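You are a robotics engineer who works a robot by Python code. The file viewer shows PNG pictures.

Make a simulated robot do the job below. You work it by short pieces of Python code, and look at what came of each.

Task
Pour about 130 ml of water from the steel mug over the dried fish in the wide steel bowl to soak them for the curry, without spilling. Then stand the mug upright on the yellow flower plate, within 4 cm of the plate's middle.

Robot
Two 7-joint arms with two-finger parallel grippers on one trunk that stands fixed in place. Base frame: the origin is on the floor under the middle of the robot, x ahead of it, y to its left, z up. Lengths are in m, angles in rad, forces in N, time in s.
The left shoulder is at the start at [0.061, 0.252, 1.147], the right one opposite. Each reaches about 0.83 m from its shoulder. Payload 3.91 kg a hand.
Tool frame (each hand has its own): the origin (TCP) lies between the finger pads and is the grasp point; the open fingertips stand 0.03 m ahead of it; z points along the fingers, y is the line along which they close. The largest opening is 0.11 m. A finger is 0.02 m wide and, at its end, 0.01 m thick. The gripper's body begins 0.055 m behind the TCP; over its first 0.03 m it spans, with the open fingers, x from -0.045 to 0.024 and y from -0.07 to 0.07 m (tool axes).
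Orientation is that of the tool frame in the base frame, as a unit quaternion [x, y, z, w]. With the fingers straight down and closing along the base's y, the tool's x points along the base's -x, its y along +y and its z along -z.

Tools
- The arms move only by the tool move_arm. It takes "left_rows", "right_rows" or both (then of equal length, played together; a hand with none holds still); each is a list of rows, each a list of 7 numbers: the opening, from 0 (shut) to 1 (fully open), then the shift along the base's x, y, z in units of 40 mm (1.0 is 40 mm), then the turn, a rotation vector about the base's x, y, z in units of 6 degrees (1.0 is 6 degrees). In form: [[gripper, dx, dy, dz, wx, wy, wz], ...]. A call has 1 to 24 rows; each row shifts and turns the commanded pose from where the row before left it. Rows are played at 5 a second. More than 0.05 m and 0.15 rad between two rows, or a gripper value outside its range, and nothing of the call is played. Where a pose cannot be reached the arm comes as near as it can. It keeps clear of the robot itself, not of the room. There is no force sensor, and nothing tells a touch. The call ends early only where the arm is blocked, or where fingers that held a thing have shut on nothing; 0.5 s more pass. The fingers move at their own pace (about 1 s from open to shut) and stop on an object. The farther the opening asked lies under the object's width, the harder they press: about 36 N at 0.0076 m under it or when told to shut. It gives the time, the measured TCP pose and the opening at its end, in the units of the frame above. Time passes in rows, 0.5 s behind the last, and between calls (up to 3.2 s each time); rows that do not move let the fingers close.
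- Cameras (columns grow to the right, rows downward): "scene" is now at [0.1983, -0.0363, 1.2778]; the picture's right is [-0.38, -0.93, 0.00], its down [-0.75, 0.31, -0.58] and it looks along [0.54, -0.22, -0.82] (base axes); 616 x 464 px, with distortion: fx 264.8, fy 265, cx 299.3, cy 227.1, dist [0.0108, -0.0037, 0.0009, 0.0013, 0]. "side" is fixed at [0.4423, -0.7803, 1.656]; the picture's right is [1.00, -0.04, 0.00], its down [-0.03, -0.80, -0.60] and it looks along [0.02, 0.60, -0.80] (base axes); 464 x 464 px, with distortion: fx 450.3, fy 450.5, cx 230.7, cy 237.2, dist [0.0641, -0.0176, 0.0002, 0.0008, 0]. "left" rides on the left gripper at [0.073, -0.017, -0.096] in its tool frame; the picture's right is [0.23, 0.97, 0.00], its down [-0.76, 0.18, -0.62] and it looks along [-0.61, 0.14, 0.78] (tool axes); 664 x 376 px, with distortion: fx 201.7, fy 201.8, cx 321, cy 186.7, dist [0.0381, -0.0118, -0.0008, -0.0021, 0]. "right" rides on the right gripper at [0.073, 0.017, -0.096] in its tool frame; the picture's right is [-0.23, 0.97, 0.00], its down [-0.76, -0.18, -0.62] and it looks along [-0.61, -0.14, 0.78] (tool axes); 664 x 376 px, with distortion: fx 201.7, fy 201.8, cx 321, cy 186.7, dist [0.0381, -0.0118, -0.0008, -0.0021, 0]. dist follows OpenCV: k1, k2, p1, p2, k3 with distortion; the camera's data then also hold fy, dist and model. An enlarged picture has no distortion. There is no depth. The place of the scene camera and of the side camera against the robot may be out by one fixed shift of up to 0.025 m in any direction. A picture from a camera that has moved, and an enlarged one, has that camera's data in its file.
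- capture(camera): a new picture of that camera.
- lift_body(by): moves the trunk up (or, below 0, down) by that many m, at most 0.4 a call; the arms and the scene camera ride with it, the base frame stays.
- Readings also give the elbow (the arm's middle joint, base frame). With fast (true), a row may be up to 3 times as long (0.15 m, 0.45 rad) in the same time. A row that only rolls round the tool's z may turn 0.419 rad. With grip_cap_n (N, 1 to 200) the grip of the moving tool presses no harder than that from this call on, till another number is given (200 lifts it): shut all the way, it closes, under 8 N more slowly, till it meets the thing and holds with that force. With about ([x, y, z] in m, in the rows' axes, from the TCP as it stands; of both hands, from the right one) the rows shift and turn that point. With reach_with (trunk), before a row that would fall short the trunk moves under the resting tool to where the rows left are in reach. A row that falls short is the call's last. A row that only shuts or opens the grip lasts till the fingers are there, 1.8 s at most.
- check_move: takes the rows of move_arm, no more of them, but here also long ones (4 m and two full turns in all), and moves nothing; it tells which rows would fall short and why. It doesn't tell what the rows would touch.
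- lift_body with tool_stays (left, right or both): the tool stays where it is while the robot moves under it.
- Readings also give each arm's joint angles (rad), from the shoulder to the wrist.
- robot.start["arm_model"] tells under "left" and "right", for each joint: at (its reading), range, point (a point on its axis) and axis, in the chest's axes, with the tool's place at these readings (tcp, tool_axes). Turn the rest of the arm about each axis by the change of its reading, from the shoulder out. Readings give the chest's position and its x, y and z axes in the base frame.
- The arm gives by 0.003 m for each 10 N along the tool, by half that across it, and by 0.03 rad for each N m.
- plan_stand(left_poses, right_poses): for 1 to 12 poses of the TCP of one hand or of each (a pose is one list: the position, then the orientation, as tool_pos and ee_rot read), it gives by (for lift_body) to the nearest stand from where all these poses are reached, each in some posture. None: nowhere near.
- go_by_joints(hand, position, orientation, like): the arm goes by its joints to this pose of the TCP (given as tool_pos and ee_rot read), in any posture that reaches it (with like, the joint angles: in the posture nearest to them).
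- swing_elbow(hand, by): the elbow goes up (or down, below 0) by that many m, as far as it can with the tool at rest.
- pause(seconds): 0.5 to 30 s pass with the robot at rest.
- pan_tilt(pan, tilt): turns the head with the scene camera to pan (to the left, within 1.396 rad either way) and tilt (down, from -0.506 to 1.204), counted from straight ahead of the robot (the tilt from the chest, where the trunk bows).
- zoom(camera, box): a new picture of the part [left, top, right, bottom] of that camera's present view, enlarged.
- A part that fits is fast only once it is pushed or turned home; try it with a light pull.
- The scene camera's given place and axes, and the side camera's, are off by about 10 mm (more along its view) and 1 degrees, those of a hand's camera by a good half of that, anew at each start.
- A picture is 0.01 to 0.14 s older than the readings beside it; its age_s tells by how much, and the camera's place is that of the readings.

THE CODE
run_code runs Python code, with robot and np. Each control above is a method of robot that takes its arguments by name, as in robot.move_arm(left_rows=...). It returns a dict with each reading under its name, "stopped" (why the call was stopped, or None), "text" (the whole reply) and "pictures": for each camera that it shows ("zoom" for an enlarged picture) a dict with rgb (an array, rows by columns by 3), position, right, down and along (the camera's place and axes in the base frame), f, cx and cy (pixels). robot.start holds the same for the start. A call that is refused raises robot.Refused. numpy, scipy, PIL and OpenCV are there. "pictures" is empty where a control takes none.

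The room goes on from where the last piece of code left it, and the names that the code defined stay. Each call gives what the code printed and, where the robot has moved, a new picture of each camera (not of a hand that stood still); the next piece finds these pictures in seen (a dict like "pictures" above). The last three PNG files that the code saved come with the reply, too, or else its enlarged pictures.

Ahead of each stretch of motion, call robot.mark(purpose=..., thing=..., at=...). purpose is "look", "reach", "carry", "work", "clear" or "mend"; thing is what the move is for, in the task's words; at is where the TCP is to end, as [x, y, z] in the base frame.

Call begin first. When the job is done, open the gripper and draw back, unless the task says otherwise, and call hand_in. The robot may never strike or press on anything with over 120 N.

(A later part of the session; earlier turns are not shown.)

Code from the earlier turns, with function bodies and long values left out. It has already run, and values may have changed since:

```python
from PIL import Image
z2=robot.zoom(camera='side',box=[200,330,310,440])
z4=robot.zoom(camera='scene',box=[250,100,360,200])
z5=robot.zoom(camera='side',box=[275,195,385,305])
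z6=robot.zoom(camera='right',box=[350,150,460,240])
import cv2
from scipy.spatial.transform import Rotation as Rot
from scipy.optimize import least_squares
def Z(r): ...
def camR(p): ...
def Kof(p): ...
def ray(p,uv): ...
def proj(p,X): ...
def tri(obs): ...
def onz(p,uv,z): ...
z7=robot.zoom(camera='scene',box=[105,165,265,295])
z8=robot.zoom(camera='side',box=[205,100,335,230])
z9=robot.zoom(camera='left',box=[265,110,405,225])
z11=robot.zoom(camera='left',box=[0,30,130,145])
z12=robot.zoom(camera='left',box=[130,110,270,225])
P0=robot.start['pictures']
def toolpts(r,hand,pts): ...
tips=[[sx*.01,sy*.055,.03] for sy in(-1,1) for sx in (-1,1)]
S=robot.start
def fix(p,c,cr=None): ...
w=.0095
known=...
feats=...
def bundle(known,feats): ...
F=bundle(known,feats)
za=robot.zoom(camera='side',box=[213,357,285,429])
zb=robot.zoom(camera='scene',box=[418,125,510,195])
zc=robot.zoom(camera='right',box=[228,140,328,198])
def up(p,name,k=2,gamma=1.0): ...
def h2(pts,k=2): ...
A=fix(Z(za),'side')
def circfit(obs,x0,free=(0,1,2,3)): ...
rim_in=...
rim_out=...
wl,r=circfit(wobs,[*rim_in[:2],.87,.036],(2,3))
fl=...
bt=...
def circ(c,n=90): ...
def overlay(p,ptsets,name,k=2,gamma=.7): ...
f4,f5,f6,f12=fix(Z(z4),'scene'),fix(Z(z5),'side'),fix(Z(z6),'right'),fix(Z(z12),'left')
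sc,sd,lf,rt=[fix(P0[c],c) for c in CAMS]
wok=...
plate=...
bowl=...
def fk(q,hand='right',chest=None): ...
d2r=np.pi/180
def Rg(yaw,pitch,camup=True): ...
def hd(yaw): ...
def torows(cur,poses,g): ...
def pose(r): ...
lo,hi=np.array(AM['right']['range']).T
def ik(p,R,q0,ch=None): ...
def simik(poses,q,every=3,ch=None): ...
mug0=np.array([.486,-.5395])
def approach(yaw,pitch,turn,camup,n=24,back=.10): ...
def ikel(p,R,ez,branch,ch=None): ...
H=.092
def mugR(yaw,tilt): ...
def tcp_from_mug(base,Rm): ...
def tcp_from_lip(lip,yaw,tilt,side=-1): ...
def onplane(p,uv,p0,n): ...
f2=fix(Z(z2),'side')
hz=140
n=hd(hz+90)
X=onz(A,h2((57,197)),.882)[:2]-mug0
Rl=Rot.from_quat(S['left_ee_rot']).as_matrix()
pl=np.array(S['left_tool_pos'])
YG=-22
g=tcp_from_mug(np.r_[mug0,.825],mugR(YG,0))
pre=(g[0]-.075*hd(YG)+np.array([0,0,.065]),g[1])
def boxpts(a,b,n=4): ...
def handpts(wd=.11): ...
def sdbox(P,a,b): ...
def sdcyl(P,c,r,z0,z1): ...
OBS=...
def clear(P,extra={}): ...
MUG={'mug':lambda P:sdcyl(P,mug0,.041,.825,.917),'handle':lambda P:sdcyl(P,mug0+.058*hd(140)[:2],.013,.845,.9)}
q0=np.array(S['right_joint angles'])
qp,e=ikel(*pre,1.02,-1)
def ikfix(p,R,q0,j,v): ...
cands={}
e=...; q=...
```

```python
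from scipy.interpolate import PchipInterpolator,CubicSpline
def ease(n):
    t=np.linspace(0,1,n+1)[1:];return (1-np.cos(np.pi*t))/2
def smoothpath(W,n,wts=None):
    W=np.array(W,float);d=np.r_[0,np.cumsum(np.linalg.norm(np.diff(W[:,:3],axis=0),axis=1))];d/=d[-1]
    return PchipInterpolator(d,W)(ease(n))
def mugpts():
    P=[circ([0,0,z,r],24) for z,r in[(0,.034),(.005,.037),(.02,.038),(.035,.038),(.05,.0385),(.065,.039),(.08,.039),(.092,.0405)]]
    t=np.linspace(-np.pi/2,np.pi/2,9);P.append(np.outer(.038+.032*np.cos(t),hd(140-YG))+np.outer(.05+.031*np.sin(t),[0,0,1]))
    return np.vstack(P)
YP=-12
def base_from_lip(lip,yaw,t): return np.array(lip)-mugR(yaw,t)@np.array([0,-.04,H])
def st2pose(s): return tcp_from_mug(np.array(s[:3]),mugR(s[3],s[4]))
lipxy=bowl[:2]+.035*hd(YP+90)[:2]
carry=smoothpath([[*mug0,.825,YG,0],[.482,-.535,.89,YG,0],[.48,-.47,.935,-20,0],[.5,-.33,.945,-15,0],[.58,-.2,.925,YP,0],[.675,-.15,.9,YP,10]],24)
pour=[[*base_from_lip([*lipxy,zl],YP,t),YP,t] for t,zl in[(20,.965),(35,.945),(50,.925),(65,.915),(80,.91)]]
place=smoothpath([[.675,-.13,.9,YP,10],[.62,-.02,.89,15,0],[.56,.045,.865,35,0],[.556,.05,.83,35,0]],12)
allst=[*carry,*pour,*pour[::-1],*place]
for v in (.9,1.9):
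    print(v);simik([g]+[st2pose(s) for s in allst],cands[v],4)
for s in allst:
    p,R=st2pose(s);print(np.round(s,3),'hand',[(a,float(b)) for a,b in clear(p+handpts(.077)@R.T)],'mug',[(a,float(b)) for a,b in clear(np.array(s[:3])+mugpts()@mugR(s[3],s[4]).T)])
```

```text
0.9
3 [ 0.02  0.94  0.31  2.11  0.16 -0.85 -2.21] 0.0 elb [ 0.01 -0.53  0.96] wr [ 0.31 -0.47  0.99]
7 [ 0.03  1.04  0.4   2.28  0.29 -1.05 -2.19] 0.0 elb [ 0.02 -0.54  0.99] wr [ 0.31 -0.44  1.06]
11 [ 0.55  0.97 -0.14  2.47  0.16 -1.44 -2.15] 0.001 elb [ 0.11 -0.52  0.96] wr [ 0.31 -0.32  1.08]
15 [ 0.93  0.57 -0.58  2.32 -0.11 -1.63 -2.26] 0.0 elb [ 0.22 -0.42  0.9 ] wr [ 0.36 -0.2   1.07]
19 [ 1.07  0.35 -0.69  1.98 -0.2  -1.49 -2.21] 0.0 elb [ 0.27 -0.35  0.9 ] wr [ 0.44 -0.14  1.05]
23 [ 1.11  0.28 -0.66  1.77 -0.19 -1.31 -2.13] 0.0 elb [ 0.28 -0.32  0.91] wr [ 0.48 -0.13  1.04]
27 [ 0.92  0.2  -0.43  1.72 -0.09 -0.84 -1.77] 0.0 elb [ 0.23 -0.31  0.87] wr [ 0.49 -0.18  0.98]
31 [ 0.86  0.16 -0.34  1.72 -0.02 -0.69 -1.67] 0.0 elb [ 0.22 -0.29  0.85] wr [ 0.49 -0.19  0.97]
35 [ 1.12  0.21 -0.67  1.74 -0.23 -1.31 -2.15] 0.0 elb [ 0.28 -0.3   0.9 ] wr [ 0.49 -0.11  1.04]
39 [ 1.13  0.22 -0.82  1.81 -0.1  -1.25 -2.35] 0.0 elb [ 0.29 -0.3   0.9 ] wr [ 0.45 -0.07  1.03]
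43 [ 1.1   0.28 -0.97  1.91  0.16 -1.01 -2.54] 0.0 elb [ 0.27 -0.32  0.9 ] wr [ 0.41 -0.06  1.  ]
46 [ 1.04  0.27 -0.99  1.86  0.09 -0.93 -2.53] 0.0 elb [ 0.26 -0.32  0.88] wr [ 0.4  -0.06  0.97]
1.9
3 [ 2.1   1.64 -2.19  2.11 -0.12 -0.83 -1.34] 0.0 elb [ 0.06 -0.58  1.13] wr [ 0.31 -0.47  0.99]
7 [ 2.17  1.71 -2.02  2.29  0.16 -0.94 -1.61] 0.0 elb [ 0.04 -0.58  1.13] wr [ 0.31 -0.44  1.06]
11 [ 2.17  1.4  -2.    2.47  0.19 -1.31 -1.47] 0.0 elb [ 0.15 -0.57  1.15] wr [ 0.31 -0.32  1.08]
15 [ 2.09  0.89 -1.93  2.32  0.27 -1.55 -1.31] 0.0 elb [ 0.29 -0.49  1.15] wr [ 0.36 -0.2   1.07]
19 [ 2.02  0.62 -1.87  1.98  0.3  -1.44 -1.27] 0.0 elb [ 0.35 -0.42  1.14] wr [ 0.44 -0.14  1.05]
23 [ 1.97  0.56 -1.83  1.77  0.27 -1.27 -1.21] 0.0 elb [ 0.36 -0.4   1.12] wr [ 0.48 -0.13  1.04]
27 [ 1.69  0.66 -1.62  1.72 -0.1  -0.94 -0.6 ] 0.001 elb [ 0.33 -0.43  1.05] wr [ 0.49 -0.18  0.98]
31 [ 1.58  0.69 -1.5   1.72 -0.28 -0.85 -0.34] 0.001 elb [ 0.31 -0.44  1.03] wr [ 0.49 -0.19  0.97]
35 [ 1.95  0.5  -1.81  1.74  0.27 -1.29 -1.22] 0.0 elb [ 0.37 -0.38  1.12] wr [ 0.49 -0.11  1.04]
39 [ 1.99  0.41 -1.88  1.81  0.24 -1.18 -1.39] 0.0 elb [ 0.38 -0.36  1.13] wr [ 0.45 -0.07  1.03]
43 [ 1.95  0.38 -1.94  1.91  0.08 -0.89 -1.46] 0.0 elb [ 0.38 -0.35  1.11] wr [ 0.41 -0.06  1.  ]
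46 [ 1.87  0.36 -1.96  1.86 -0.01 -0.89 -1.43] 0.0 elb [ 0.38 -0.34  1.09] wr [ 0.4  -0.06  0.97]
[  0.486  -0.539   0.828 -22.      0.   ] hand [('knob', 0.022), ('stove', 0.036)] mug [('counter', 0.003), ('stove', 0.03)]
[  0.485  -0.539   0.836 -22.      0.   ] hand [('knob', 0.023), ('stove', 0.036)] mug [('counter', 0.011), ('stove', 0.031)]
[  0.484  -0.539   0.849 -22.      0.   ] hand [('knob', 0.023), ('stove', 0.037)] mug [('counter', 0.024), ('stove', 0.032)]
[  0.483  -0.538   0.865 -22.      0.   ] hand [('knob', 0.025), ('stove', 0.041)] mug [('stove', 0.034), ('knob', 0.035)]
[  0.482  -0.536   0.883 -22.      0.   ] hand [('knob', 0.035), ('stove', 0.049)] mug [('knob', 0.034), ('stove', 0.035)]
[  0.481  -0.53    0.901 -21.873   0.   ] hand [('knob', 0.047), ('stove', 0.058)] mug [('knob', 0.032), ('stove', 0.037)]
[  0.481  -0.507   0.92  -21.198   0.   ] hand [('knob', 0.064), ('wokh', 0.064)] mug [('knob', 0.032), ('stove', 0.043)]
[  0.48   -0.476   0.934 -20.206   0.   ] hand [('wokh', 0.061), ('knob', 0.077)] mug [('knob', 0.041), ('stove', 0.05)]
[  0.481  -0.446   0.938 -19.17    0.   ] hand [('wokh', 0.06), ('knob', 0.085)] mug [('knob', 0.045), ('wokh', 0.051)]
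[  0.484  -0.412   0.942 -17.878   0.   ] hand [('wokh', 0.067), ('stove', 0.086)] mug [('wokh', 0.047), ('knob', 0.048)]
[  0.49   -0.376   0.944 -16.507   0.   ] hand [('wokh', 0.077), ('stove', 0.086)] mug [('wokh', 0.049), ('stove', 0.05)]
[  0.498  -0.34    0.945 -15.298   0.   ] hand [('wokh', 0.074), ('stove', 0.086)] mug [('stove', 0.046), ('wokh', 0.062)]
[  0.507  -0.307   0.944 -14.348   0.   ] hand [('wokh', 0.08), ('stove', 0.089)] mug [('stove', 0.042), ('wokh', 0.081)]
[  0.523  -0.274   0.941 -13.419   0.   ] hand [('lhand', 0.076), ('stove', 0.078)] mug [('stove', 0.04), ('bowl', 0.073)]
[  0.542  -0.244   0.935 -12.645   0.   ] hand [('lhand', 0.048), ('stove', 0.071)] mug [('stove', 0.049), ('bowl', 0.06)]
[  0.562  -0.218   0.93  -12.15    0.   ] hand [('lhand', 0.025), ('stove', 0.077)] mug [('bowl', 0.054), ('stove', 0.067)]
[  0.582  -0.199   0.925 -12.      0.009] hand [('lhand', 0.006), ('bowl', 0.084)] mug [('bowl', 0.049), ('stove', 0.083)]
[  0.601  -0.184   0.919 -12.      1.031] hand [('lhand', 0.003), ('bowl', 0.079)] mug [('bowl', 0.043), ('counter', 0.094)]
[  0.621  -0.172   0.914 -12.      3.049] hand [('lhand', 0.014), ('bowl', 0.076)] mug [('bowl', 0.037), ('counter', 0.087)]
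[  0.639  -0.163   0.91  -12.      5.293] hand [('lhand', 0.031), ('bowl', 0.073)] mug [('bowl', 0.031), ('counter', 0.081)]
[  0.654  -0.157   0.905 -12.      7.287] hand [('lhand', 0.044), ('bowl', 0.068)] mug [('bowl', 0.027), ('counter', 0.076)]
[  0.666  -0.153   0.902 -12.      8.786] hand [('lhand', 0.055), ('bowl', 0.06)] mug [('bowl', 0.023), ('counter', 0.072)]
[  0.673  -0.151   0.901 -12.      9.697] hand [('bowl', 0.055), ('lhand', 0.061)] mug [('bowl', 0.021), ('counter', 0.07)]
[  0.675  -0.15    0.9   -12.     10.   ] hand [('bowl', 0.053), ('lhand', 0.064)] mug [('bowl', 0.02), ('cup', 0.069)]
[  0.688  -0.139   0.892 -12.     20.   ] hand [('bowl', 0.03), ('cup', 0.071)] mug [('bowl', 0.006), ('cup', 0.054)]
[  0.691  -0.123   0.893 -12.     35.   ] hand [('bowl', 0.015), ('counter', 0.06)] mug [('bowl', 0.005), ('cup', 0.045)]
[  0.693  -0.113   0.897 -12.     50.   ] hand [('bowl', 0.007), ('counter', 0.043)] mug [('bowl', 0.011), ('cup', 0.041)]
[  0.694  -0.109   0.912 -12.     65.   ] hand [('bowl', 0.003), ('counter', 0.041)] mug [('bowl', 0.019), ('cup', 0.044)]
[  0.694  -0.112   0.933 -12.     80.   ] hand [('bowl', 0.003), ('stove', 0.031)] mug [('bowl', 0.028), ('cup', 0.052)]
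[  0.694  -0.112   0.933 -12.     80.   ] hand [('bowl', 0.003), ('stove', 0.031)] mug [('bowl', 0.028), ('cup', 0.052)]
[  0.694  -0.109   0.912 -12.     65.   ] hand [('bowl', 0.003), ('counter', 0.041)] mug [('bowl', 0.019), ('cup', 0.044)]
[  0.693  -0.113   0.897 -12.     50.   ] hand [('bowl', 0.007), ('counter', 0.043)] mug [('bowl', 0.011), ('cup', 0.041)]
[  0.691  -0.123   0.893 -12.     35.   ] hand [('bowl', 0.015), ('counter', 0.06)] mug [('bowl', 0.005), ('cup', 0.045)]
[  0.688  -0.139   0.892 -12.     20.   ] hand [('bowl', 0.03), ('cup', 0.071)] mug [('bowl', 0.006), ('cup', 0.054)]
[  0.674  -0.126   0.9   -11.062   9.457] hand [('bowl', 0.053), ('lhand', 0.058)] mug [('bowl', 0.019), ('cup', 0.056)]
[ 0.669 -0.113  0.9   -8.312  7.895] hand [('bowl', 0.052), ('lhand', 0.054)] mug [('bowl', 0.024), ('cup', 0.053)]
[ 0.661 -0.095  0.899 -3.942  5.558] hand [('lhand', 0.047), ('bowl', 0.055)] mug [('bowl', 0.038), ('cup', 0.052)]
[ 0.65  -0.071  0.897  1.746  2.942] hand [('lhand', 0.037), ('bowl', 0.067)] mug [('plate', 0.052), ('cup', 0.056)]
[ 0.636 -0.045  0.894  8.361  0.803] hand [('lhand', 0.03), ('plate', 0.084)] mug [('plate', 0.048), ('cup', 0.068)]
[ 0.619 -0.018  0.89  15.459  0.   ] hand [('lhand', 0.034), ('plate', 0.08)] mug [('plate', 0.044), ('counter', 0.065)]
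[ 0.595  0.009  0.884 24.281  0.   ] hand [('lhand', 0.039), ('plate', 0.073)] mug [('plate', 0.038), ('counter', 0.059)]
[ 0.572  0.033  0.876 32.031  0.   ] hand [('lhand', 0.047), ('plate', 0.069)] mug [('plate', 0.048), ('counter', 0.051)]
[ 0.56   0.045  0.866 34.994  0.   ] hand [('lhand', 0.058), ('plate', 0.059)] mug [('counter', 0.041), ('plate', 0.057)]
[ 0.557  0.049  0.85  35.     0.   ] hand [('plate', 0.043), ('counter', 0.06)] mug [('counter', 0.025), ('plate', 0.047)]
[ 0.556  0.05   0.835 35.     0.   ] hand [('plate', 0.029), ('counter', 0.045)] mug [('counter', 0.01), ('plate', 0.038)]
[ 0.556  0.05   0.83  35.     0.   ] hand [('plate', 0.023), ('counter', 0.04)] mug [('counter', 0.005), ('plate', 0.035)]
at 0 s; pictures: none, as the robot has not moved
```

```python
def show(r):
    print({k:r[k] for k in('stopped','time','right_tool_pos','right_ee_rot','right_grip_width','right_joint angles','right_elbow','left_tool_pos','chest position') if k in r})
robot.mark(purpose='reach',thing='steel mug',at=g[0].tolist())
r1=robot.go_by_joints(hand='right',position=pre[0].tolist(),orientation=Rot.from_matrix(pre[1]).as_quat().tolist(),like=cands[1.9].tolist())
print(r1['text'])
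```

```text
time: 5.4
left_tool_pos: [0.3652, -0.027, 1.1569]
left_ee_rot: [-0.001, 1.0, 0.0, 0.0]
left_grip_width: 0.1101
left_joint angles: [2.334, 0.133, -1.274, 1.742, -1.197, 1.834, -1.435]
left_elbow: [0.3766, 0.2661, 1.2555]
right_tool_pos: [0.4027, -0.5044, 0.945]
right_ee_rot: [0.827, -0.162, 0.528, 0.104]
right_grip_width: 0.11
right_joint angles: [2.026, 1.874, -2.056, 2.405, -0.056, -0.911, -1.499]
right_elbow: [-0.013, -0.5789, 1.1326]
trunk travel left (down, up): [-0.409, 0.105]
chest position: [0.0439, 0.0008, 1.1553]
chest axes: [[0.8996, 0.0, -0.4367], [0.0, 1.0, 0.0], [0.4367, 0.0, 0.8996]]
head pan, tilt: [-0.389, 0.953]
at 5 s; pictures: scene, right, side
```

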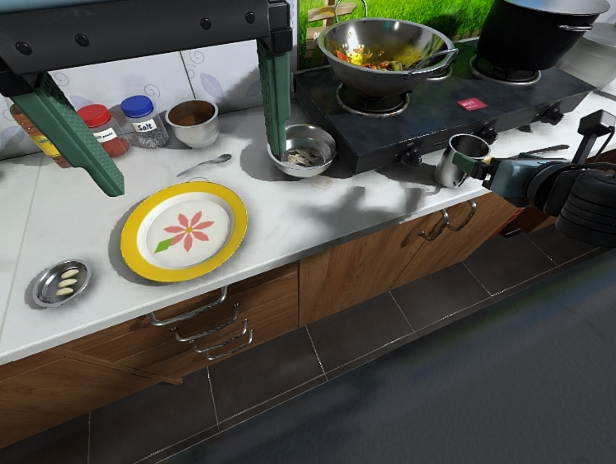

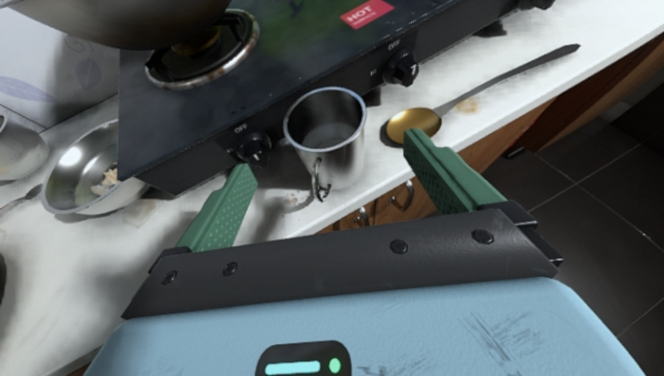

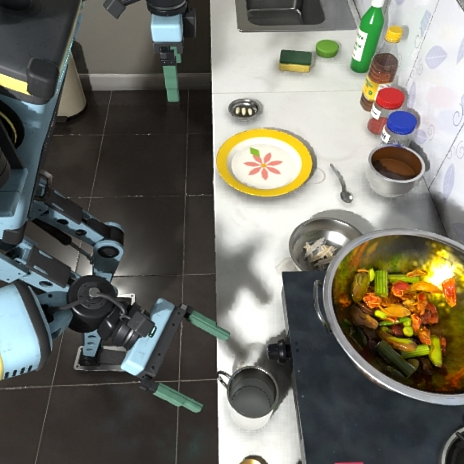

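```python
zd=robot.zoom(camera='right',box=[220,75,430,215]);D=fix(Z(zd),'right')
overlay(D,[circ(rim_in),circ(rim_out),circ(wl),circ(fl),circ(bt),F['stain']],'a.png')
ze=robot.zoom(camera='side',box=[110,280,310,440]);E=fix(Z(ze),'side')
overlay(E,[circ(rim_out),toolpts(r1,'right',handpts())],'b.png')
```

```text
at 5 s; pictures: a.png, b.png
```

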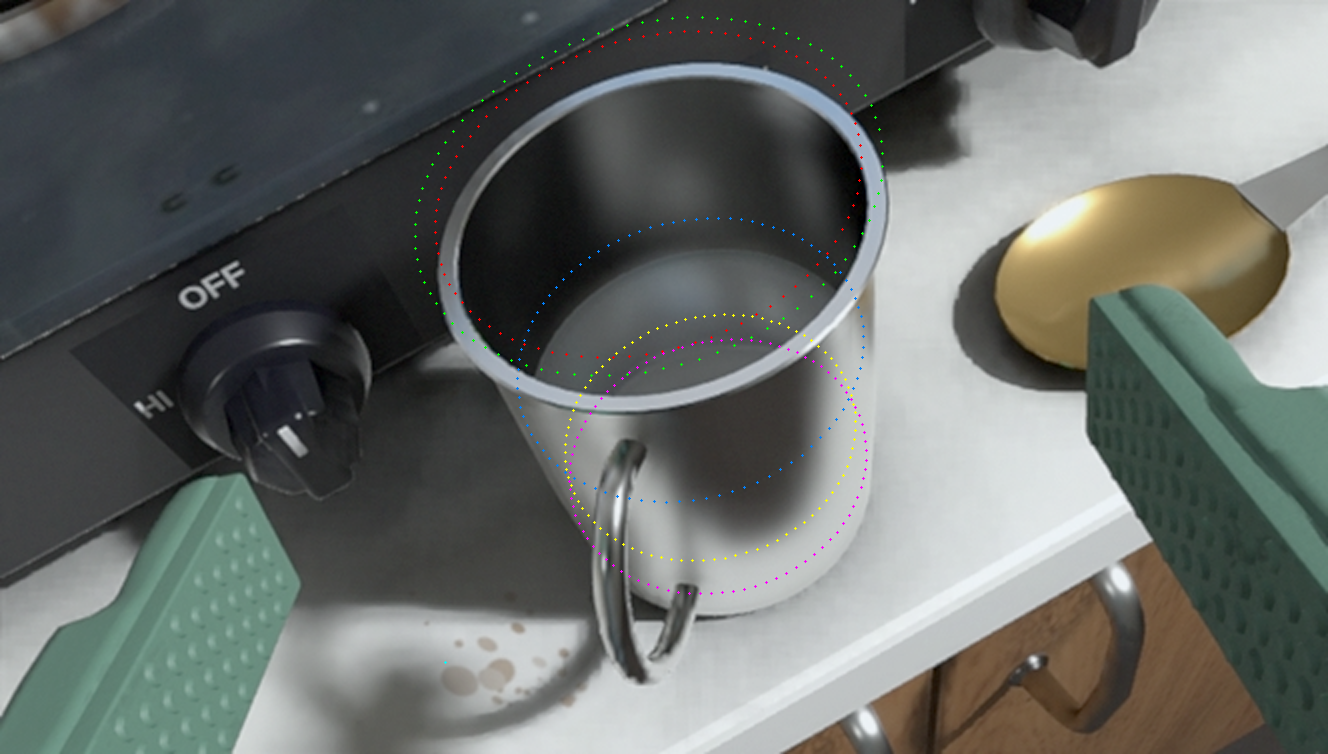

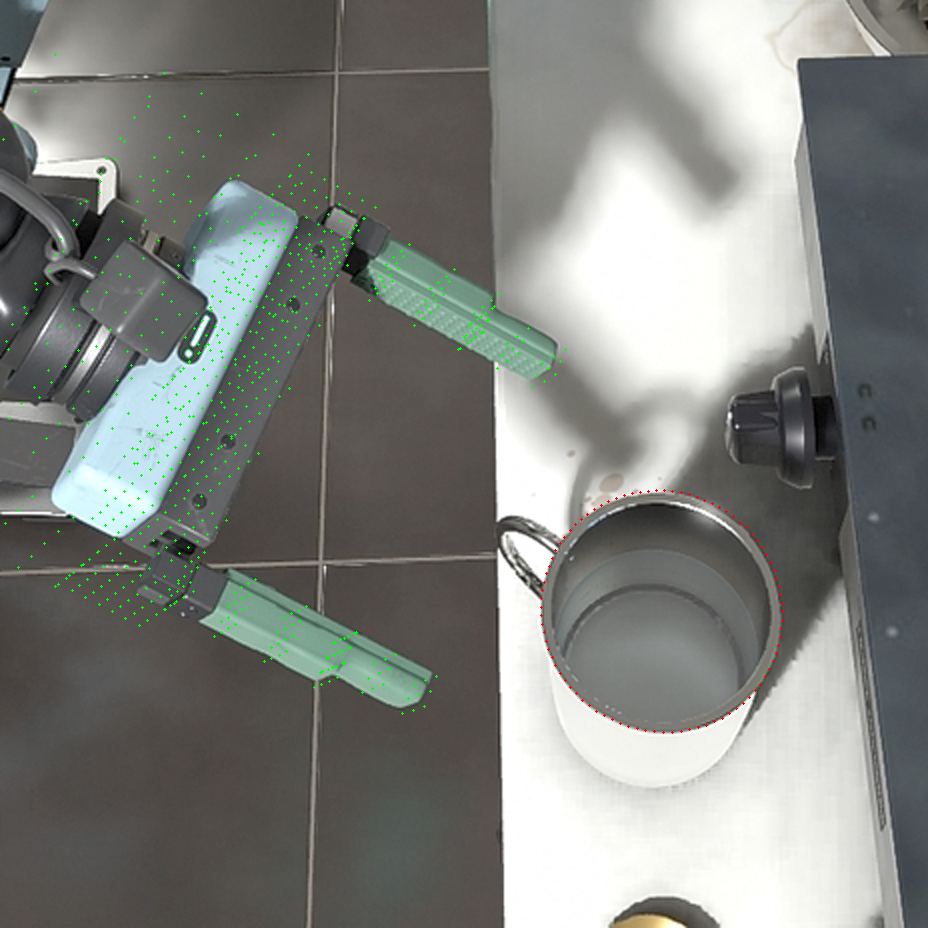

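```python
zf=robot.zoom(camera='scene',box=[420,115,540,215])
zg=robot.zoom(camera='right',box=[20,100,240,235])
zh=robot.zoom(camera='side',box=[145,295,265,415])
overlay(fix(Z(zf),'scene'),[toolpts(r1,'right',tips)],'a.png');overlay(fix(Z(zg),'right'),[circ(bowl),F['stove']],'b.png');overlay(fix(Z(zh),'side'),[toolpts(r1,'right',tips)],'c.png')
print((proj(fix(Z(zf),'scene'),toolpts(r1,'right',tips))*2).round(),(proj(fix(Z(zh),'side'),toolpts(r1,'right',tips))*2).round())
```

```text
[[388. 460.]
 [417. 363.]
 [917. 465.]
 [957. 368.]] [[616. 371.]
 [654. 348.]
 [419. 864.]
 [455. 851.]]
at 5 s; pictures: a.png, b.png, c.png
```

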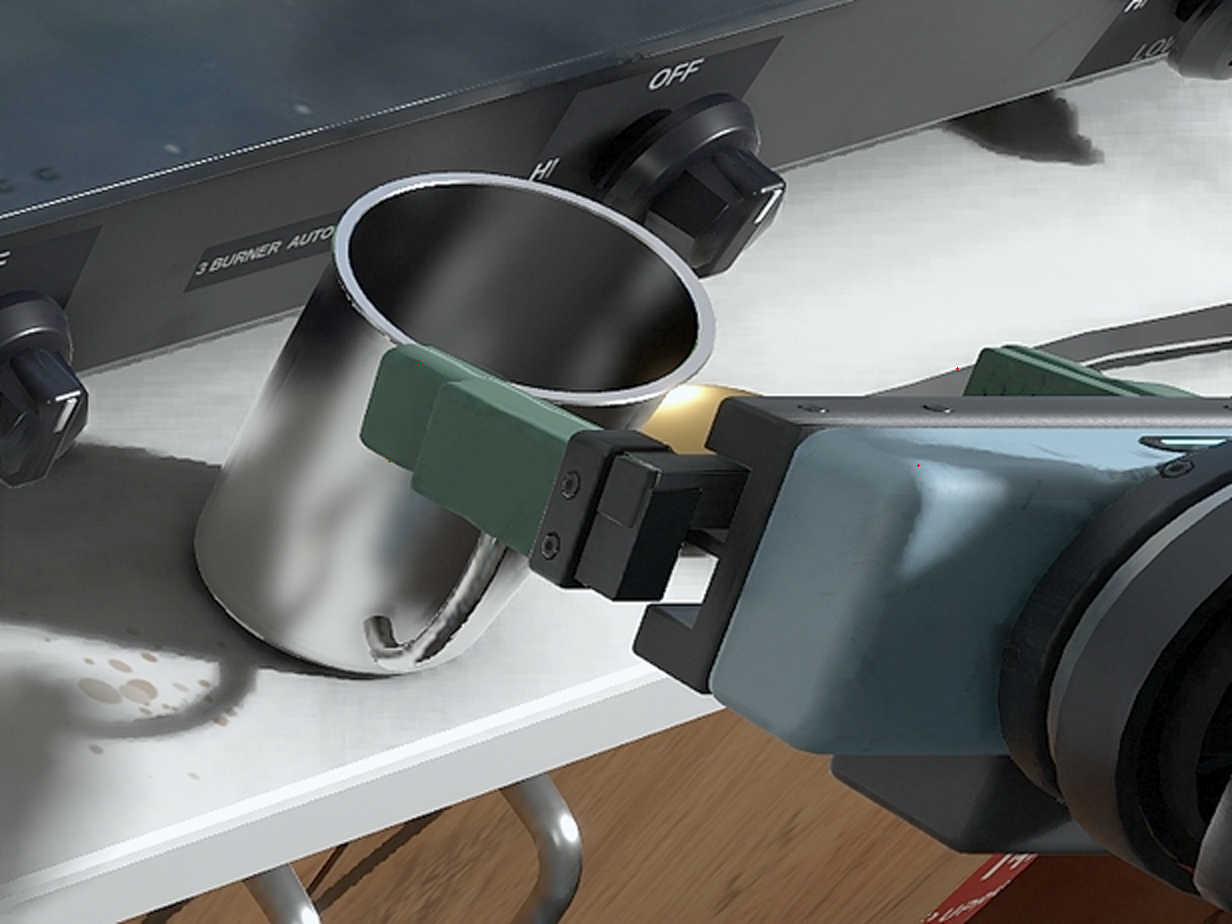

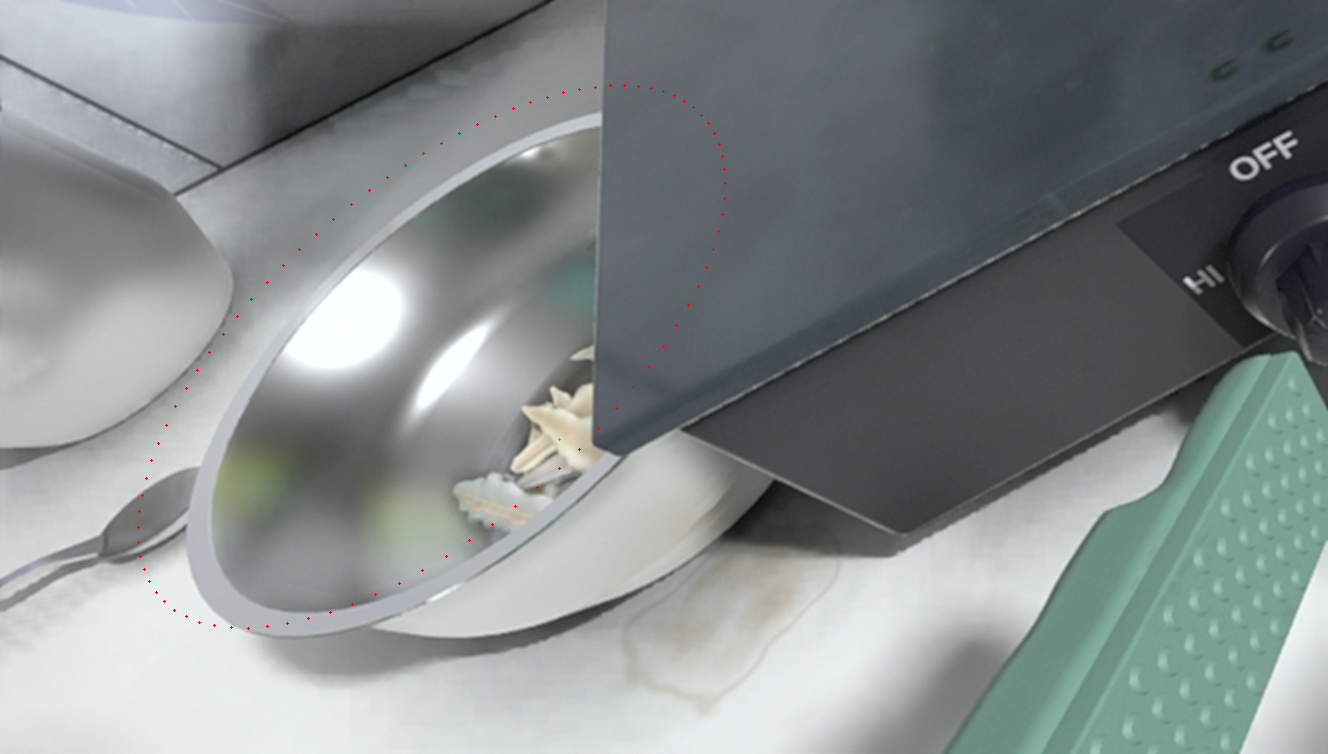

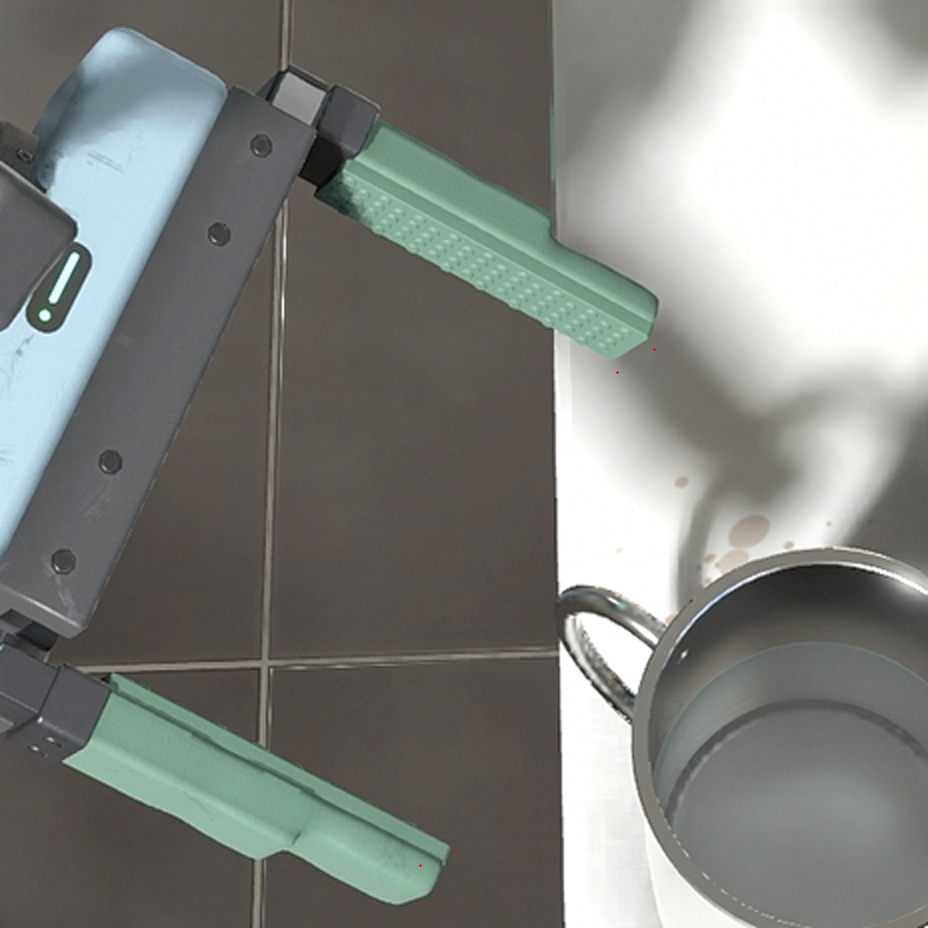

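```python
known1=[('scene',Z(zf),h2((981,351)),[w,.055,.03]),('scene',Z(zf),h2((429,348)),[w,-.055,.03]),
('side',Z(zh),h2((613,359)),[-w,-.055,.03]),('side',Z(zh),h2((648,336)),[w,-.055,.03]),('side',Z(zh),h2((451,847)),[w,.055,.03]),
('right',Z(zd),h2((1088,430)),[-w,.055,.03]),('right',Z(zd),h2((1090,298)),[w,.055,.03]),('right',Z(zd),h2((300,583)),[-w,-.055,.03]),('right',Z(zd),h2((245,476)),[w,-.055,.03])]
known2=known+[(c,p,uv,toolpts(r1,'right',[X])[0]) for c,p,uv,X in known1]
feats['stain']=feats['stain'][:4]+[('right',Z(zd),h2((459,680)))]
feats['stove']=feats['stove'][:4]+[('right',Z(zg),h2((593,445)))]
feats['stoveb']=feats['stoveb'][:3]+[('right',Z(zg),h2((902,535)))]
feats['spot1']=[('right',Z(zd),h2((371,106))),('side',Z(z2),(415,175)),('scene',Z(zb),h2((188,79)))]
feats['spot2']=[('right',Z(zd),h2((530,18))),('side',Z(z2),(433,279)),('scene',Z(zb),h2((378,26)))]
F=bundle(known2,feats)
```

```text
k side [-4.3  3.4] 3.7
k side [ 1.3 -5.1] 4.1
k side [-0.3  0.6] 2.8
k side [ 0.1 -4.1] 3.1
k scene [-7.3 -1.7] 5.4
k scene [-6.5  3. ] 5.7
k scene [1.3 0.7] 4.2
k scene [2.4 0.3] 4.4
k scene [ 5.1 -0.4] 3.6
k right [4.3 8.4] 5.2
k right [5.3 8.5] 5.5
k right [-1.  11.3] 5.6
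k left [1.4 1.5] 4.5
k left [2.2 0.1] 4.8
k left [-2.5 -0.2] 4.2
k left [-4.1 -0.7] 4.4
k scene [-1.3  0.2] 2.4
k scene [ 1.8 -1.1] 2.5
k side [ 1.3 -0.1] 2.7
k side [1.1 0.6] 2.7
k side [ 0.7 -6.3] 2.8
k right [-3.4 -1.6] 3.8
k right [-2.7 -3.5] 4.0
k right [-0.6 -5. ] 3.6
k right [-2.  -6.7] 3.7
plate [0.5558 0.0549 0.8222] [[0.3, -0.2], [0.4, -0.2], [0.4, -0.4], [0.0, -0.2]]
leaf [0.5259 0.1241 0.8218] [[0.5, 0.1], [0.1, 0.0], [0.7, 0.0], [0.1, 0.3]]
petal [0.5578 0.0028 0.8212] [[0.2, 0.1], [0.0, -0.3], [0.4, -0.5], [-0.2, 0.7]]
petal2 [0.5976 0.0235 0.8215] [[-0.6, 0.1], [-0.6, 0.1], [-0.3, 0.2], [-0.4, 0.4]]
stain [ 0.4765 -0.4605  0.8175] [[0.4, -0.8], [0.8, -0.2], [1.1, -0.9], [0.2, -0.8], [0.6, -0.2]]
stove [ 0.558  -0.3142  0.8979] [[-1.7, -2.0], [-0.9, 2.0], [1.2, 0.8], [-1.3, 0.5], [0.4, 6.2]]
stoveb [ 0.565  -0.324   0.8326] [[0.1, 0.0], [-1.1, -0.5], [0.2, 0.9], [-0.3, 0.2]]
spot1 [ 0.5656 -0.5086  0.901 ] [[-0.8, -0.6], [0.6, -0.0], [0.6, 1.7]]
spot2 [ 0.5668 -0.5491  0.901 ] [[-0.1, -1.5], [-0.8, 0.4], [-0.7, 0.3]]
{'scene': array([-0.0091, -0.0013, -0.012 ,  0.0043,  0.0088,  0.0067]), 'side': array([-0.0017, -0.0002, -0.0015,  0.0016,  0.0121,  0.023 ]), 'left': array([ 0.0083,  0.0021, -0.0046, -0.0009,  0.0019,  0.0004]), 'right': array([ 0.0074,  0.0015, -0.0082, -0.0033,  0.0012,  0.0009])}
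at 5 s; pictures: none, as the robot has not moved
```

```python
def ortho(R): U,_,Vt=np.linalg.svd(R);return U@Vt
pS,RS=pose(S);cT=RS.T@(P0['right']['position']-pS);RT=RS.T@ortho(camR(P0['right']))
def tool_from_cam(p):
    R=ortho(camR(p))@RT.T;return p['position']-R@cT,R
pt,Rt=tool_from_cam(Z(zd));print(cT,pt,pose(r1)[0],pre[0],Rot.from_matrix(Rt@pose(r1)[1].T).as_rotvec(),Rot.from_matrix(Rt@pre[1].T).as_rotvec())
c=robot.capture(camera='right');print(c['text'],c.keys())
print(Z(zf)['position'],Z(zf)['along'],Z(zb)['position'],Z(zb)['along'])
```

```text
[ 0.0756  0.0181 -0.0957] [ 0.4003 -0.5037  0.9431] [ 0.4027 -0.5044  0.945 ] [ 0.4026 -0.5058  0.947 ] [0.0019 0.0021 0.0007] [ 0.0002  0.0005 -0.0028]
taken dict_keys(['stopped', 'text', 'taken', 'pictures'])
[ 0.1984 -0.0363  1.2773] [ 0.5356 -0.2194 -0.8155] [ 0.1983 -0.0363  1.2778] [ 0.5355 -0.2195 -0.8155]
at 5 s; pictures: none, as the robot has not moved
```

```python
cT=np.array([.073,.017,-.096])
RT=Rot.from_matrix([RS.T@ortho(camR(P0['right'])),pose(r1)[1].T@ortho(camR(Z(zd)))]).mean().as_matrix()
t0=tool_from_cam(P0['right']);t1=tool_from_cam(Z(zd));print(t0[0],pS,fk(S['right_joint angles'])[0],t1[0],pose(r1)[0],fk(r1['right_joint angles'],chest=r1)[0])
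dl=P0['left']['position']-Rl@np.array([.073,-.017,-.096])-pl;print(dl)
known3=[(c,p,uv,X+((t0[0]-pS) if X[1]<-.2 else dl)) for c,p,uv,X in known]+[(c,p,uv,t1[0]+t1[1]@np.array(X)) for c,p,uv,X in known1]
feats['stove']=feats['stove'][:4]
F=bundle(known3,feats)
A=fix(Z(za),'side');B=fix(Z(zb),'scene');C=fix(Z(zc),'right');D=fix(Z(zd),'right');G=fix(Z(zg),'right')
f4,f5,f6,f12=fix(Z(z4),'scene'),fix(Z(z5),'side'),fix(Z(z6),'right'),fix(Z(z12),'left')
rim_in,r=circfit([(A,h2([(510,143),(204,440),(815,450),(510,756),(300,223),(720,233),(735,660),(297,668)])),
 (C,h2([(555,353),(377,510),(803,550),(630,692),(443,386),(700,392)])),(B,h2([(610,130),(440,230),(940,330),(770,428),(560,372),(800,178)])),(D,h2([(700,77),(458,270),(868,205),(630,397),(537,133),(800,332)]))],[.486,-.54,.915,.037]);print(rim_in,r)
rim_out,r=circfit([(A,h2([(510,118),(178,440),(845,455),(510,786)])),(C,h2([(555,335),(358,480),(823,550),(630,710)])),(B,h2([(600,113),(417,215),(965,330),(780,447)])),(D,h2([(700,62),(438,275),(889,205),(630,412)]))],[.486,-.54,.915,.04]);print(rim_out,r)
wobs=[(A,h2([(490,275),(350,312),(260,394),(218,490),(650,326),(740,425),(780,560)])),(C,h2([(443,390),(480,465),(560,522),(660,544),(740,530),(792,502)])),(D,h2([(535,372),(570,315),(640,265),(720,248),(790,260),(835,290)]))]
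wl,r=circfit(wobs,[*rim_in[:2],.87,.036],(2,3));print('water',wl,r)
fl,r=circfit([(A,h2([(480,371),(300,437),(245,530),(650,436),(720,535),(740,640)])),(C,h2([(516,360),(580,420),(680,449),(750,441)]))],[*rim_in[:2],.83,.036],(2,3));print('floor',fl,r)
bt,r=circfit([(B,h2([(221,650),(250,725),(320,782),(420,818),(500,828)])),(C,h2([(650,113),(560,140),(800,172),(850,270)])),(A,h2([(230,750),(290,855),(390,920),(580,922),(690,850)])),(D,h2([(710,615),(800,590),(865,515)]))],[*rim_in[:2],.83,.036],(2,3));print('bottom',bt,r)
bowl,r=circfit([(f4,[(133,215),(170,282),(290,321),(400,298),(461,218),(400,139),(300,111)]),(f5,[(60,215),(100,128),(200,93),(300,118),(360,157),(85,285)]),(f6,[(330,124),(250,153),(230,297),(420,254),(446,220)]),(f12,[(474,275),(440,334),(390,342)]),(G,h2([(187,540),(290,636),(600,113),(400,212),(250,370),(500,558)]))],[.62,-.23,.88,.075]);print('bowl',bowl,r)
plate,r=circfit([(fix(Z(z7),'scene'),[(79,275),(240,416),(529,195),(360,58),(160,128),(430,358)]),(fix(Z(z8),'side'),[(41,215),(210,342),(383,228),(205,102)]),(fix(Z(z9),'left'),[(178,190),(340,45),(502,180),(340,317)])],[.555,.05,.85,.12]);print('plate',plate,r)
overlay(D,[circ(x) for x in(rim_in,rim_out,wl,fl,bt)],'a.png')
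```

```text
[ 0.3149 -0.3845  1.1856] [ 0.3176 -0.3857  1.1861] [ 0.3169 -0.3842  1.1869] [ 0.4013 -0.5053  0.9454] [ 0.4027 -0.5044  0.945 ] [ 0.4026 -0.5042  0.9462]
[-0.0003 -0.0021 -0.0003]
k side [-6.7  0.7] 3.7
k side [ 0.9 -7.2] 4.1
k side [-0.8  1.3] 2.8
k side [ 1.  -2.1] 3.1
k scene [-6.7 -3.6] 5.4
k scene [-5.5  0.3] 5.7
k scene [1.1 0.7] 4.2
k scene [ 2.3 -0.1] 4.4
k scene [4.9 1.5] 3.7
k right [1.5 0.2] 5.3
k right [ 1.4 -0.2] 5.6
k right [-2.4 -0.9] 5.7
k left [0.9 2.1] 4.5
k left [1.1 0.7] 4.8
k left [-1.6 -1.1] 4.3
k left [-3.1 -1.6] 4.5
k scene [-0.4 -0.4] 2.4
k scene [ 1.9 -0.3] 2.5
k side [0.9 1.1] 2.7
k side [1.  1.8] 2.7
k side [ 1.8 -4. ] 2.8
k right [-1.9  2.4] 3.8
k right [-1.6  0.7] 4.0
k right [0.9 0.2] 3.6
k right [-0.8 -0.9] 3.8
plate [0.5574 0.0521 0.8235] [[0.3, -0.2], [0.4, -0.3], [0.3, -0.3], [0.0, -0.3]]
leaf [0.528  0.1214 0.8226] [[0.6, 0.1], [0.3, -0.1], [0.6, 0.1], [0.1, -0.0]]
petal [0.5591 0.0002 0.8226] [[0.2, 0.2], [-0.0, -0.4], [0.4, -0.4], [-0.3, 0.7]]
petal2 [0.599  0.0207 0.823 ] [[-0.5, 0.2], [-0.6, 0.1], [-0.3, 0.2], [-0.3, 0.4]]
stain [ 0.476  -0.4613  0.8187] [[0.2, -0.7], [0.9, -0.6], [0.8, -0.3], [0.1, -0.7], [1.4, 0.2]]
stove [ 0.5571 -0.3156  0.8989] [[-2.3, -0.7], [-1.7, 2.4], [0.5, 0.1], [-0.4, 0.1]]
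stoveb [ 0.564  -0.325   0.8353] [[-0.0, -0.3], [-0.6, -0.2], [-0.0, 1.1], [0.0, 0.9]]
spot1 [ 0.5641 -0.5097  0.9027] [[-0.8, -0.3], [0.7, 0.0], [0.6, 1.2]]
spot2 [ 0.5652 -0.5501  0.9025] [[0.0, -1.3], [-0.9, 0.3], [-0.8, 0.2]]
{'scene': array([-0.0031, -0.0015, -0.0073,  0.006 ,  0.0103,  0.0081]), 'side': array([-0.0036,  0.0082, -0.0018, -0.006 ,  0.0109,  0.0235]), 'left': array([ 0.0025, -0.0005, -0.0019, -0.0026,  0.0002,  0.0004]), 'right': array([ 0.0045, -0.0043, -0.004 , -0.0014, -0.    , -0.0001])}
[ 0.4857 -0.5415  0.9101  0.0372] [ 0.28  0.69  0.15  0.5   0.22  0.21  0.01  1.08 -0.17 -0.05  0.24  0.33 -0.59  0.    0.27  0.29 -0.26 -1.01 -0.41 -0.22 -0.68 -0.18 -0.27  0.33
 -0.74 -0.01]
[ 0.4861 -0.5415  0.9102  0.0409] [-0.23  0.53 -0.23  0.32  0.1  -0.37 -0.04  0.57  0.64 -0.02 -0.12  0.08 -0.7  -0.21 -0.28 -0.04]
water [ 0.4857 -0.5415  0.8647  0.0368] [-0.3  -0.34 -0.14 -0.06 -0.25 -0.26 -0.02  0.11  0.78  0.55  0.45  0.48  1.19  0.47 -0.2  -0.29 -0.57 -0.64 -0.95]
floor [ 0.4857 -0.5415  0.8364  0.0339] [-0.64  0.62  0.26 -0.37 -0.21 -0.07 -0.52 -0.22  0.14  1.  ]
bottom [ 0.4857 -0.5415  0.8221  0.0362] [-0.06  1.01  0.77 -0.51 -0.51 -0.6  -1.22 -0.22 -0.36  0.19  0.86  0.64  0.55  1.03 -0.12 -0.75 -0.7 ]
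bowl [ 0.6669 -0.2408  0.8689  0.0827] [ 0.22  0.71  0.65  0.15 -0.03 -3.21 -0.58  0.56  0.38 -0.19 -2.83 -0.38  0.33  0.9   0.43  2.35 -2.25  0.04  1.27  1.15  0.22 -0.78 -1.62  0.81
  1.97  0.98 -1.25]
plate [0.5584 0.0527 0.8396 0.1202] [-0.71 -0.04  0.31 -0.17  1.03  0.67 -0.73 -0.2  -0.26 -0.17 -0.47  0.46  0.15  0.13]
at 5 s; pictures: a.png
```

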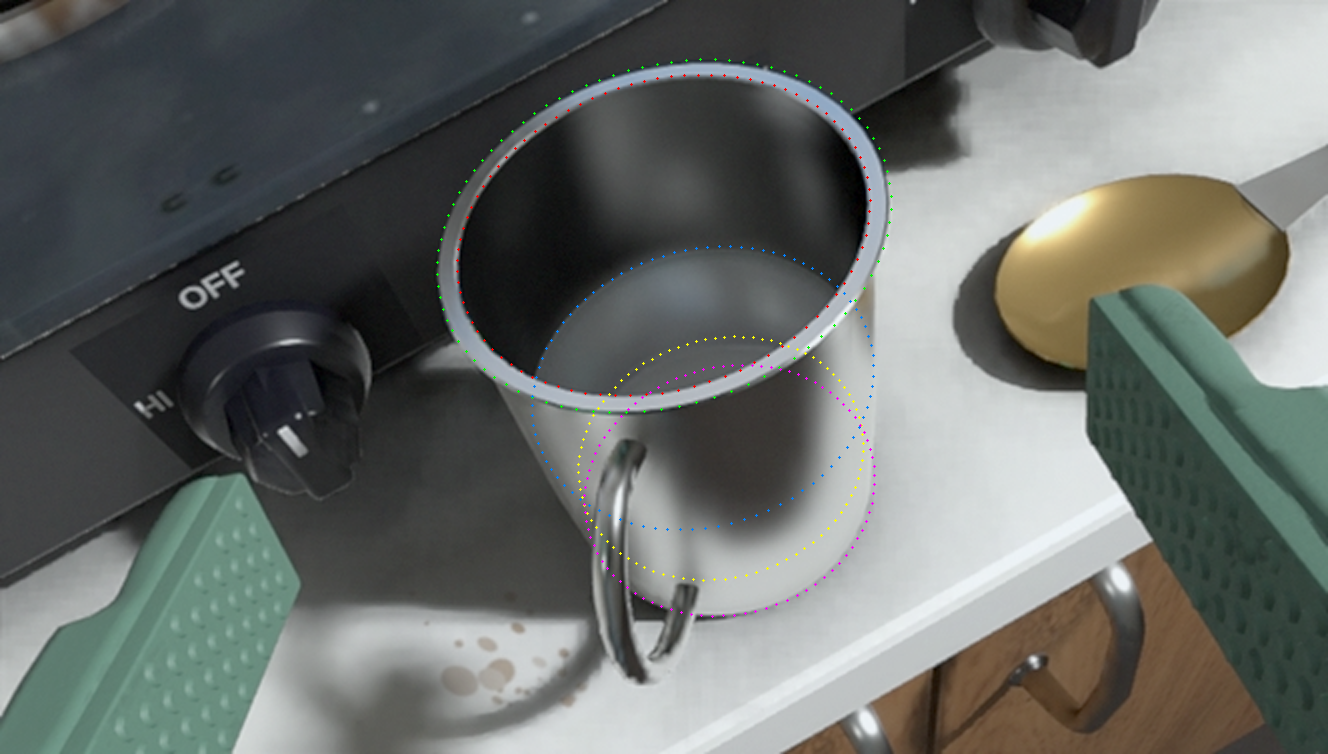

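```python
ZC=.8185;mug0=np.array([.486,-.5415])
g=tcp_from_mug(np.r_[mug0,ZC],mugR(YG,0))
cur=(t1[0].copy(),pre[1])
ps=[(cur[0]+(g[0]-cur[0])*np.array([s,s,1-(1-s)**1.3]),g[1]) for s in ease(7)]
rows=torows(cur,ps,[.96,.91,.91,.91,.91,.91,.91])
print(robot.check_move(right_rows=rows)['text'])
robot.mark(purpose='reach',thing='steel mug',at=g[0].tolist())
r2=robot.move_arm(right_rows=rows);cur=ps[-1];show(r2)
zi=robot.zoom(camera='right',box=[200,40,470,260]);I=fix(Z(zi),'right');print(tool_from_cam(Z(zi))[0],g[0])
overlay(I,[circ(x) for x in(rim_in,rim_out,wl,fl)],'a.png')
zj=robot.zoom(camera='side',box=[175,325,305,455]);up(Z(zj),'b.png',2,.7);
```

```text
every row is in reach
{'stopped': None, 'time': 7.3, 'right_tool_pos': [0.4736, -0.5367, 0.8781], 'right_ee_rot': [0.828, -0.161, 0.528, 0.102], 'right_grip_width': 0.1, 'right_joint angles': [1.979, 1.58, -2.166, 2.051, -0.223, -0.838, -1.196], 'right_elbow': [0.0826, -0.5885, 1.1273], 'left_tool_pos': [0.3652, -0.0271, 1.157], 'chest position': [0.0439, 0.0008, 1.1554]}
[ 0.4723 -0.5364  0.8777] [ 0.4721 -0.5359  0.8755]
at 7 s; pictures: scene, right, side, a.png, b.png
```

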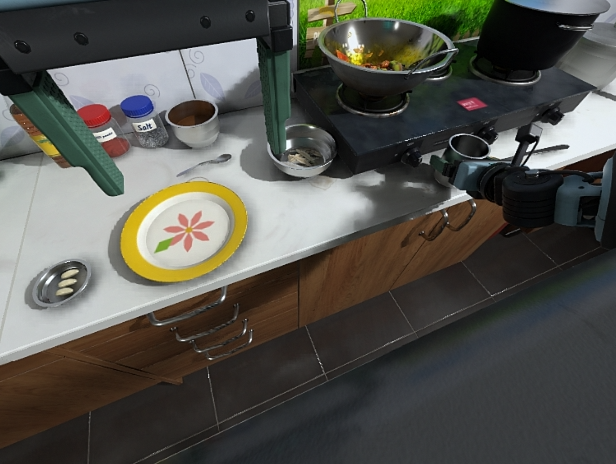

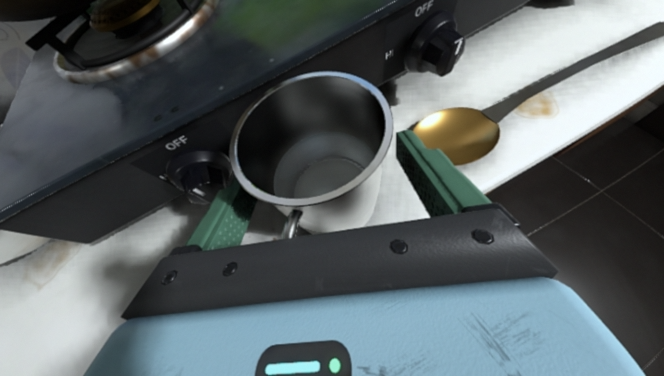

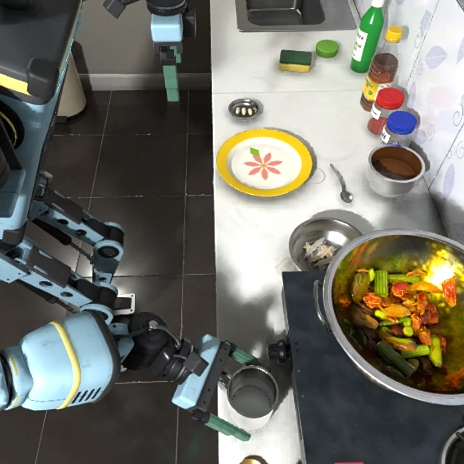

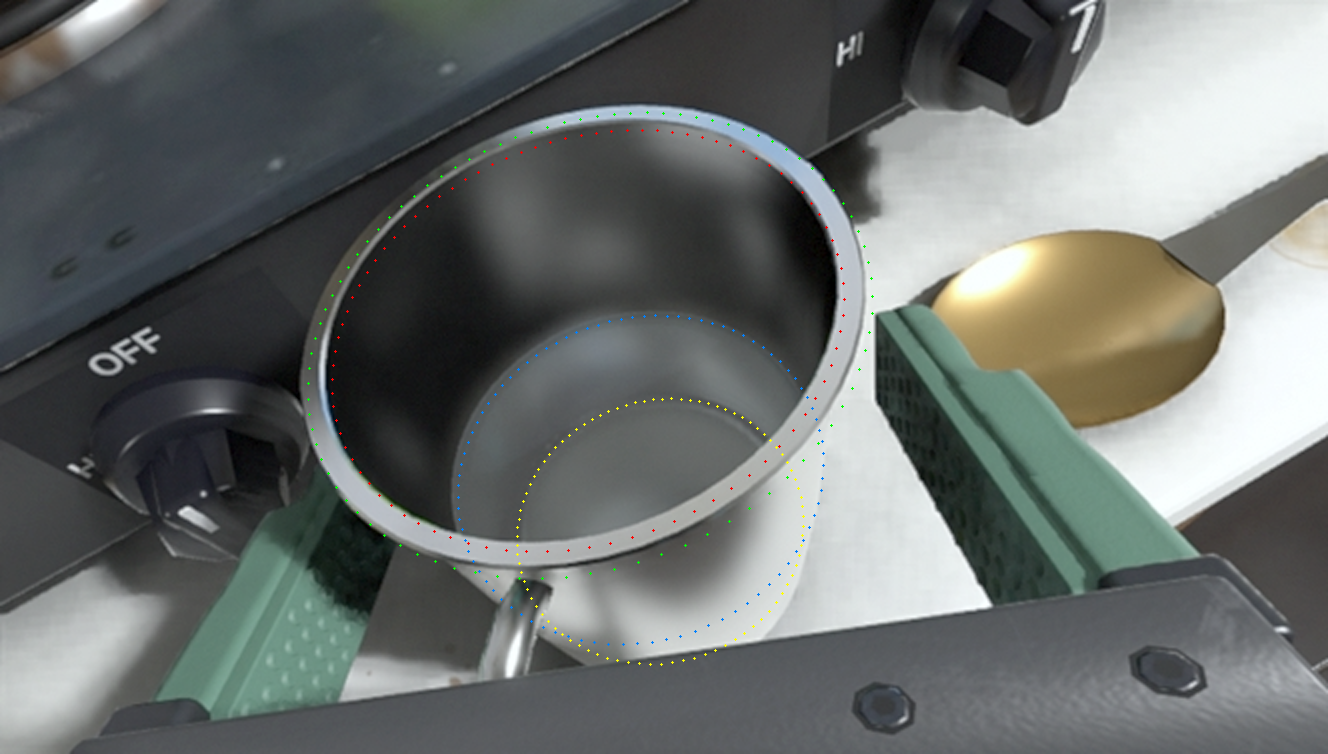

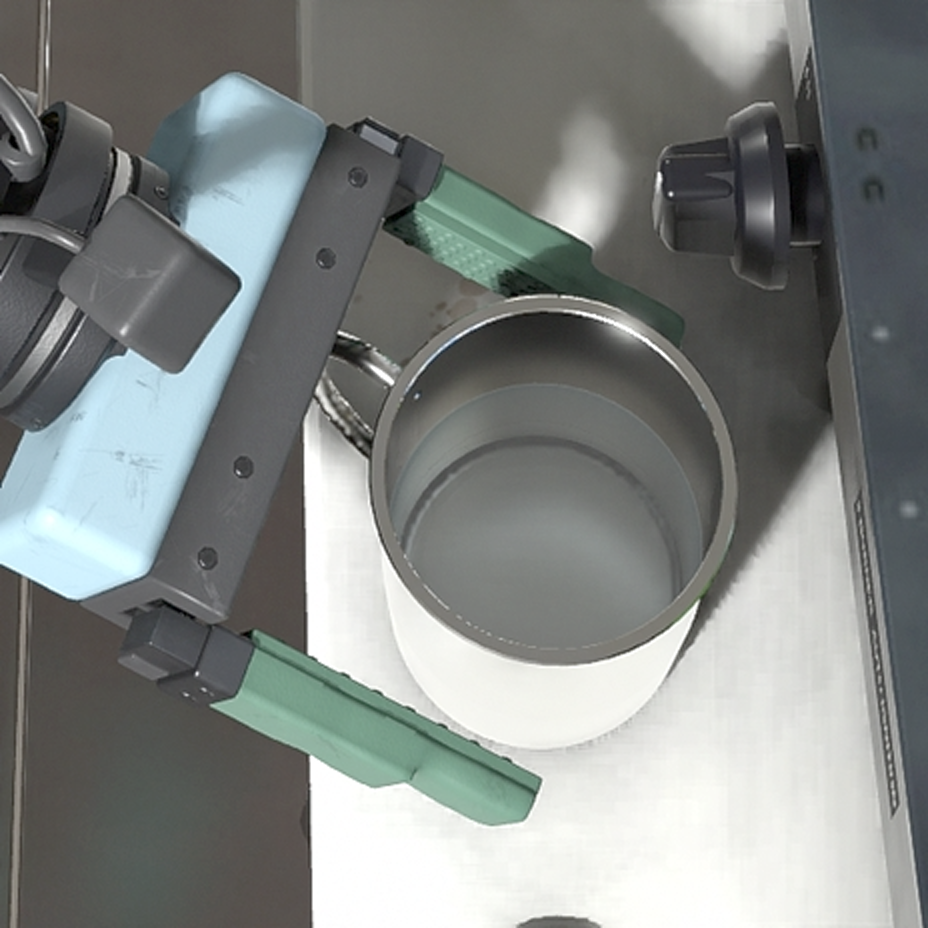

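```python
r3=robot.move_arm(right_rows=[[0,0,0,0,0,0,0]],grip_cap_n=32);show(r3)
zk=robot.zoom(camera='right',box=[215,55,415,225]);K=fix(Z(zk),'right');print(tool_from_cam(Z(zk))[0])
overlay(K,[circ(x) for x in(rim_in,rim_out)],'a.png')
zl=robot.zoom(camera='right',box=[265,130,385,210]);L=fix(Z(zl),'right')
def stretch(p,name,lo_,hi_,k=2):
    im=np.clip((p['rgb'].astype(float)-lo_)/(hi_-lo_),0,1)*255
    Image.fromarray(cv2.resize(im.astype(np.uint8),None,fx=k,fy=k,interpolation=cv2.INTER_CUBIC)).save(name)
stretch(L,'b.png',20,120)
zm=robot.zoom(camera='side',box=[213,357,285,429]);stretch(Z(zm),'c.png',30,130)
```

```text
{'stopped': None, 'time': 8.2, 'right_tool_pos': [0.4738, -0.5367, 0.8781], 'right_ee_rot': [0.828, -0.161, 0.528, 0.102], 'right_grip_width': 0.0745, 'right_joint angles': [1.977, 1.58, -2.166, 2.051, -0.223, -0.838, -1.196], 'right_elbow': [0.0826, -0.5885, 1.1273], 'left_tool_pos': [0.3652, -0.027, 1.157], 'chest position': [0.0439, 0.0009, 1.1554]}
[ 0.4725 -0.5364  0.8777]
at 8 s; pictures: scene, right, side, a.png, b.png, c.png
```

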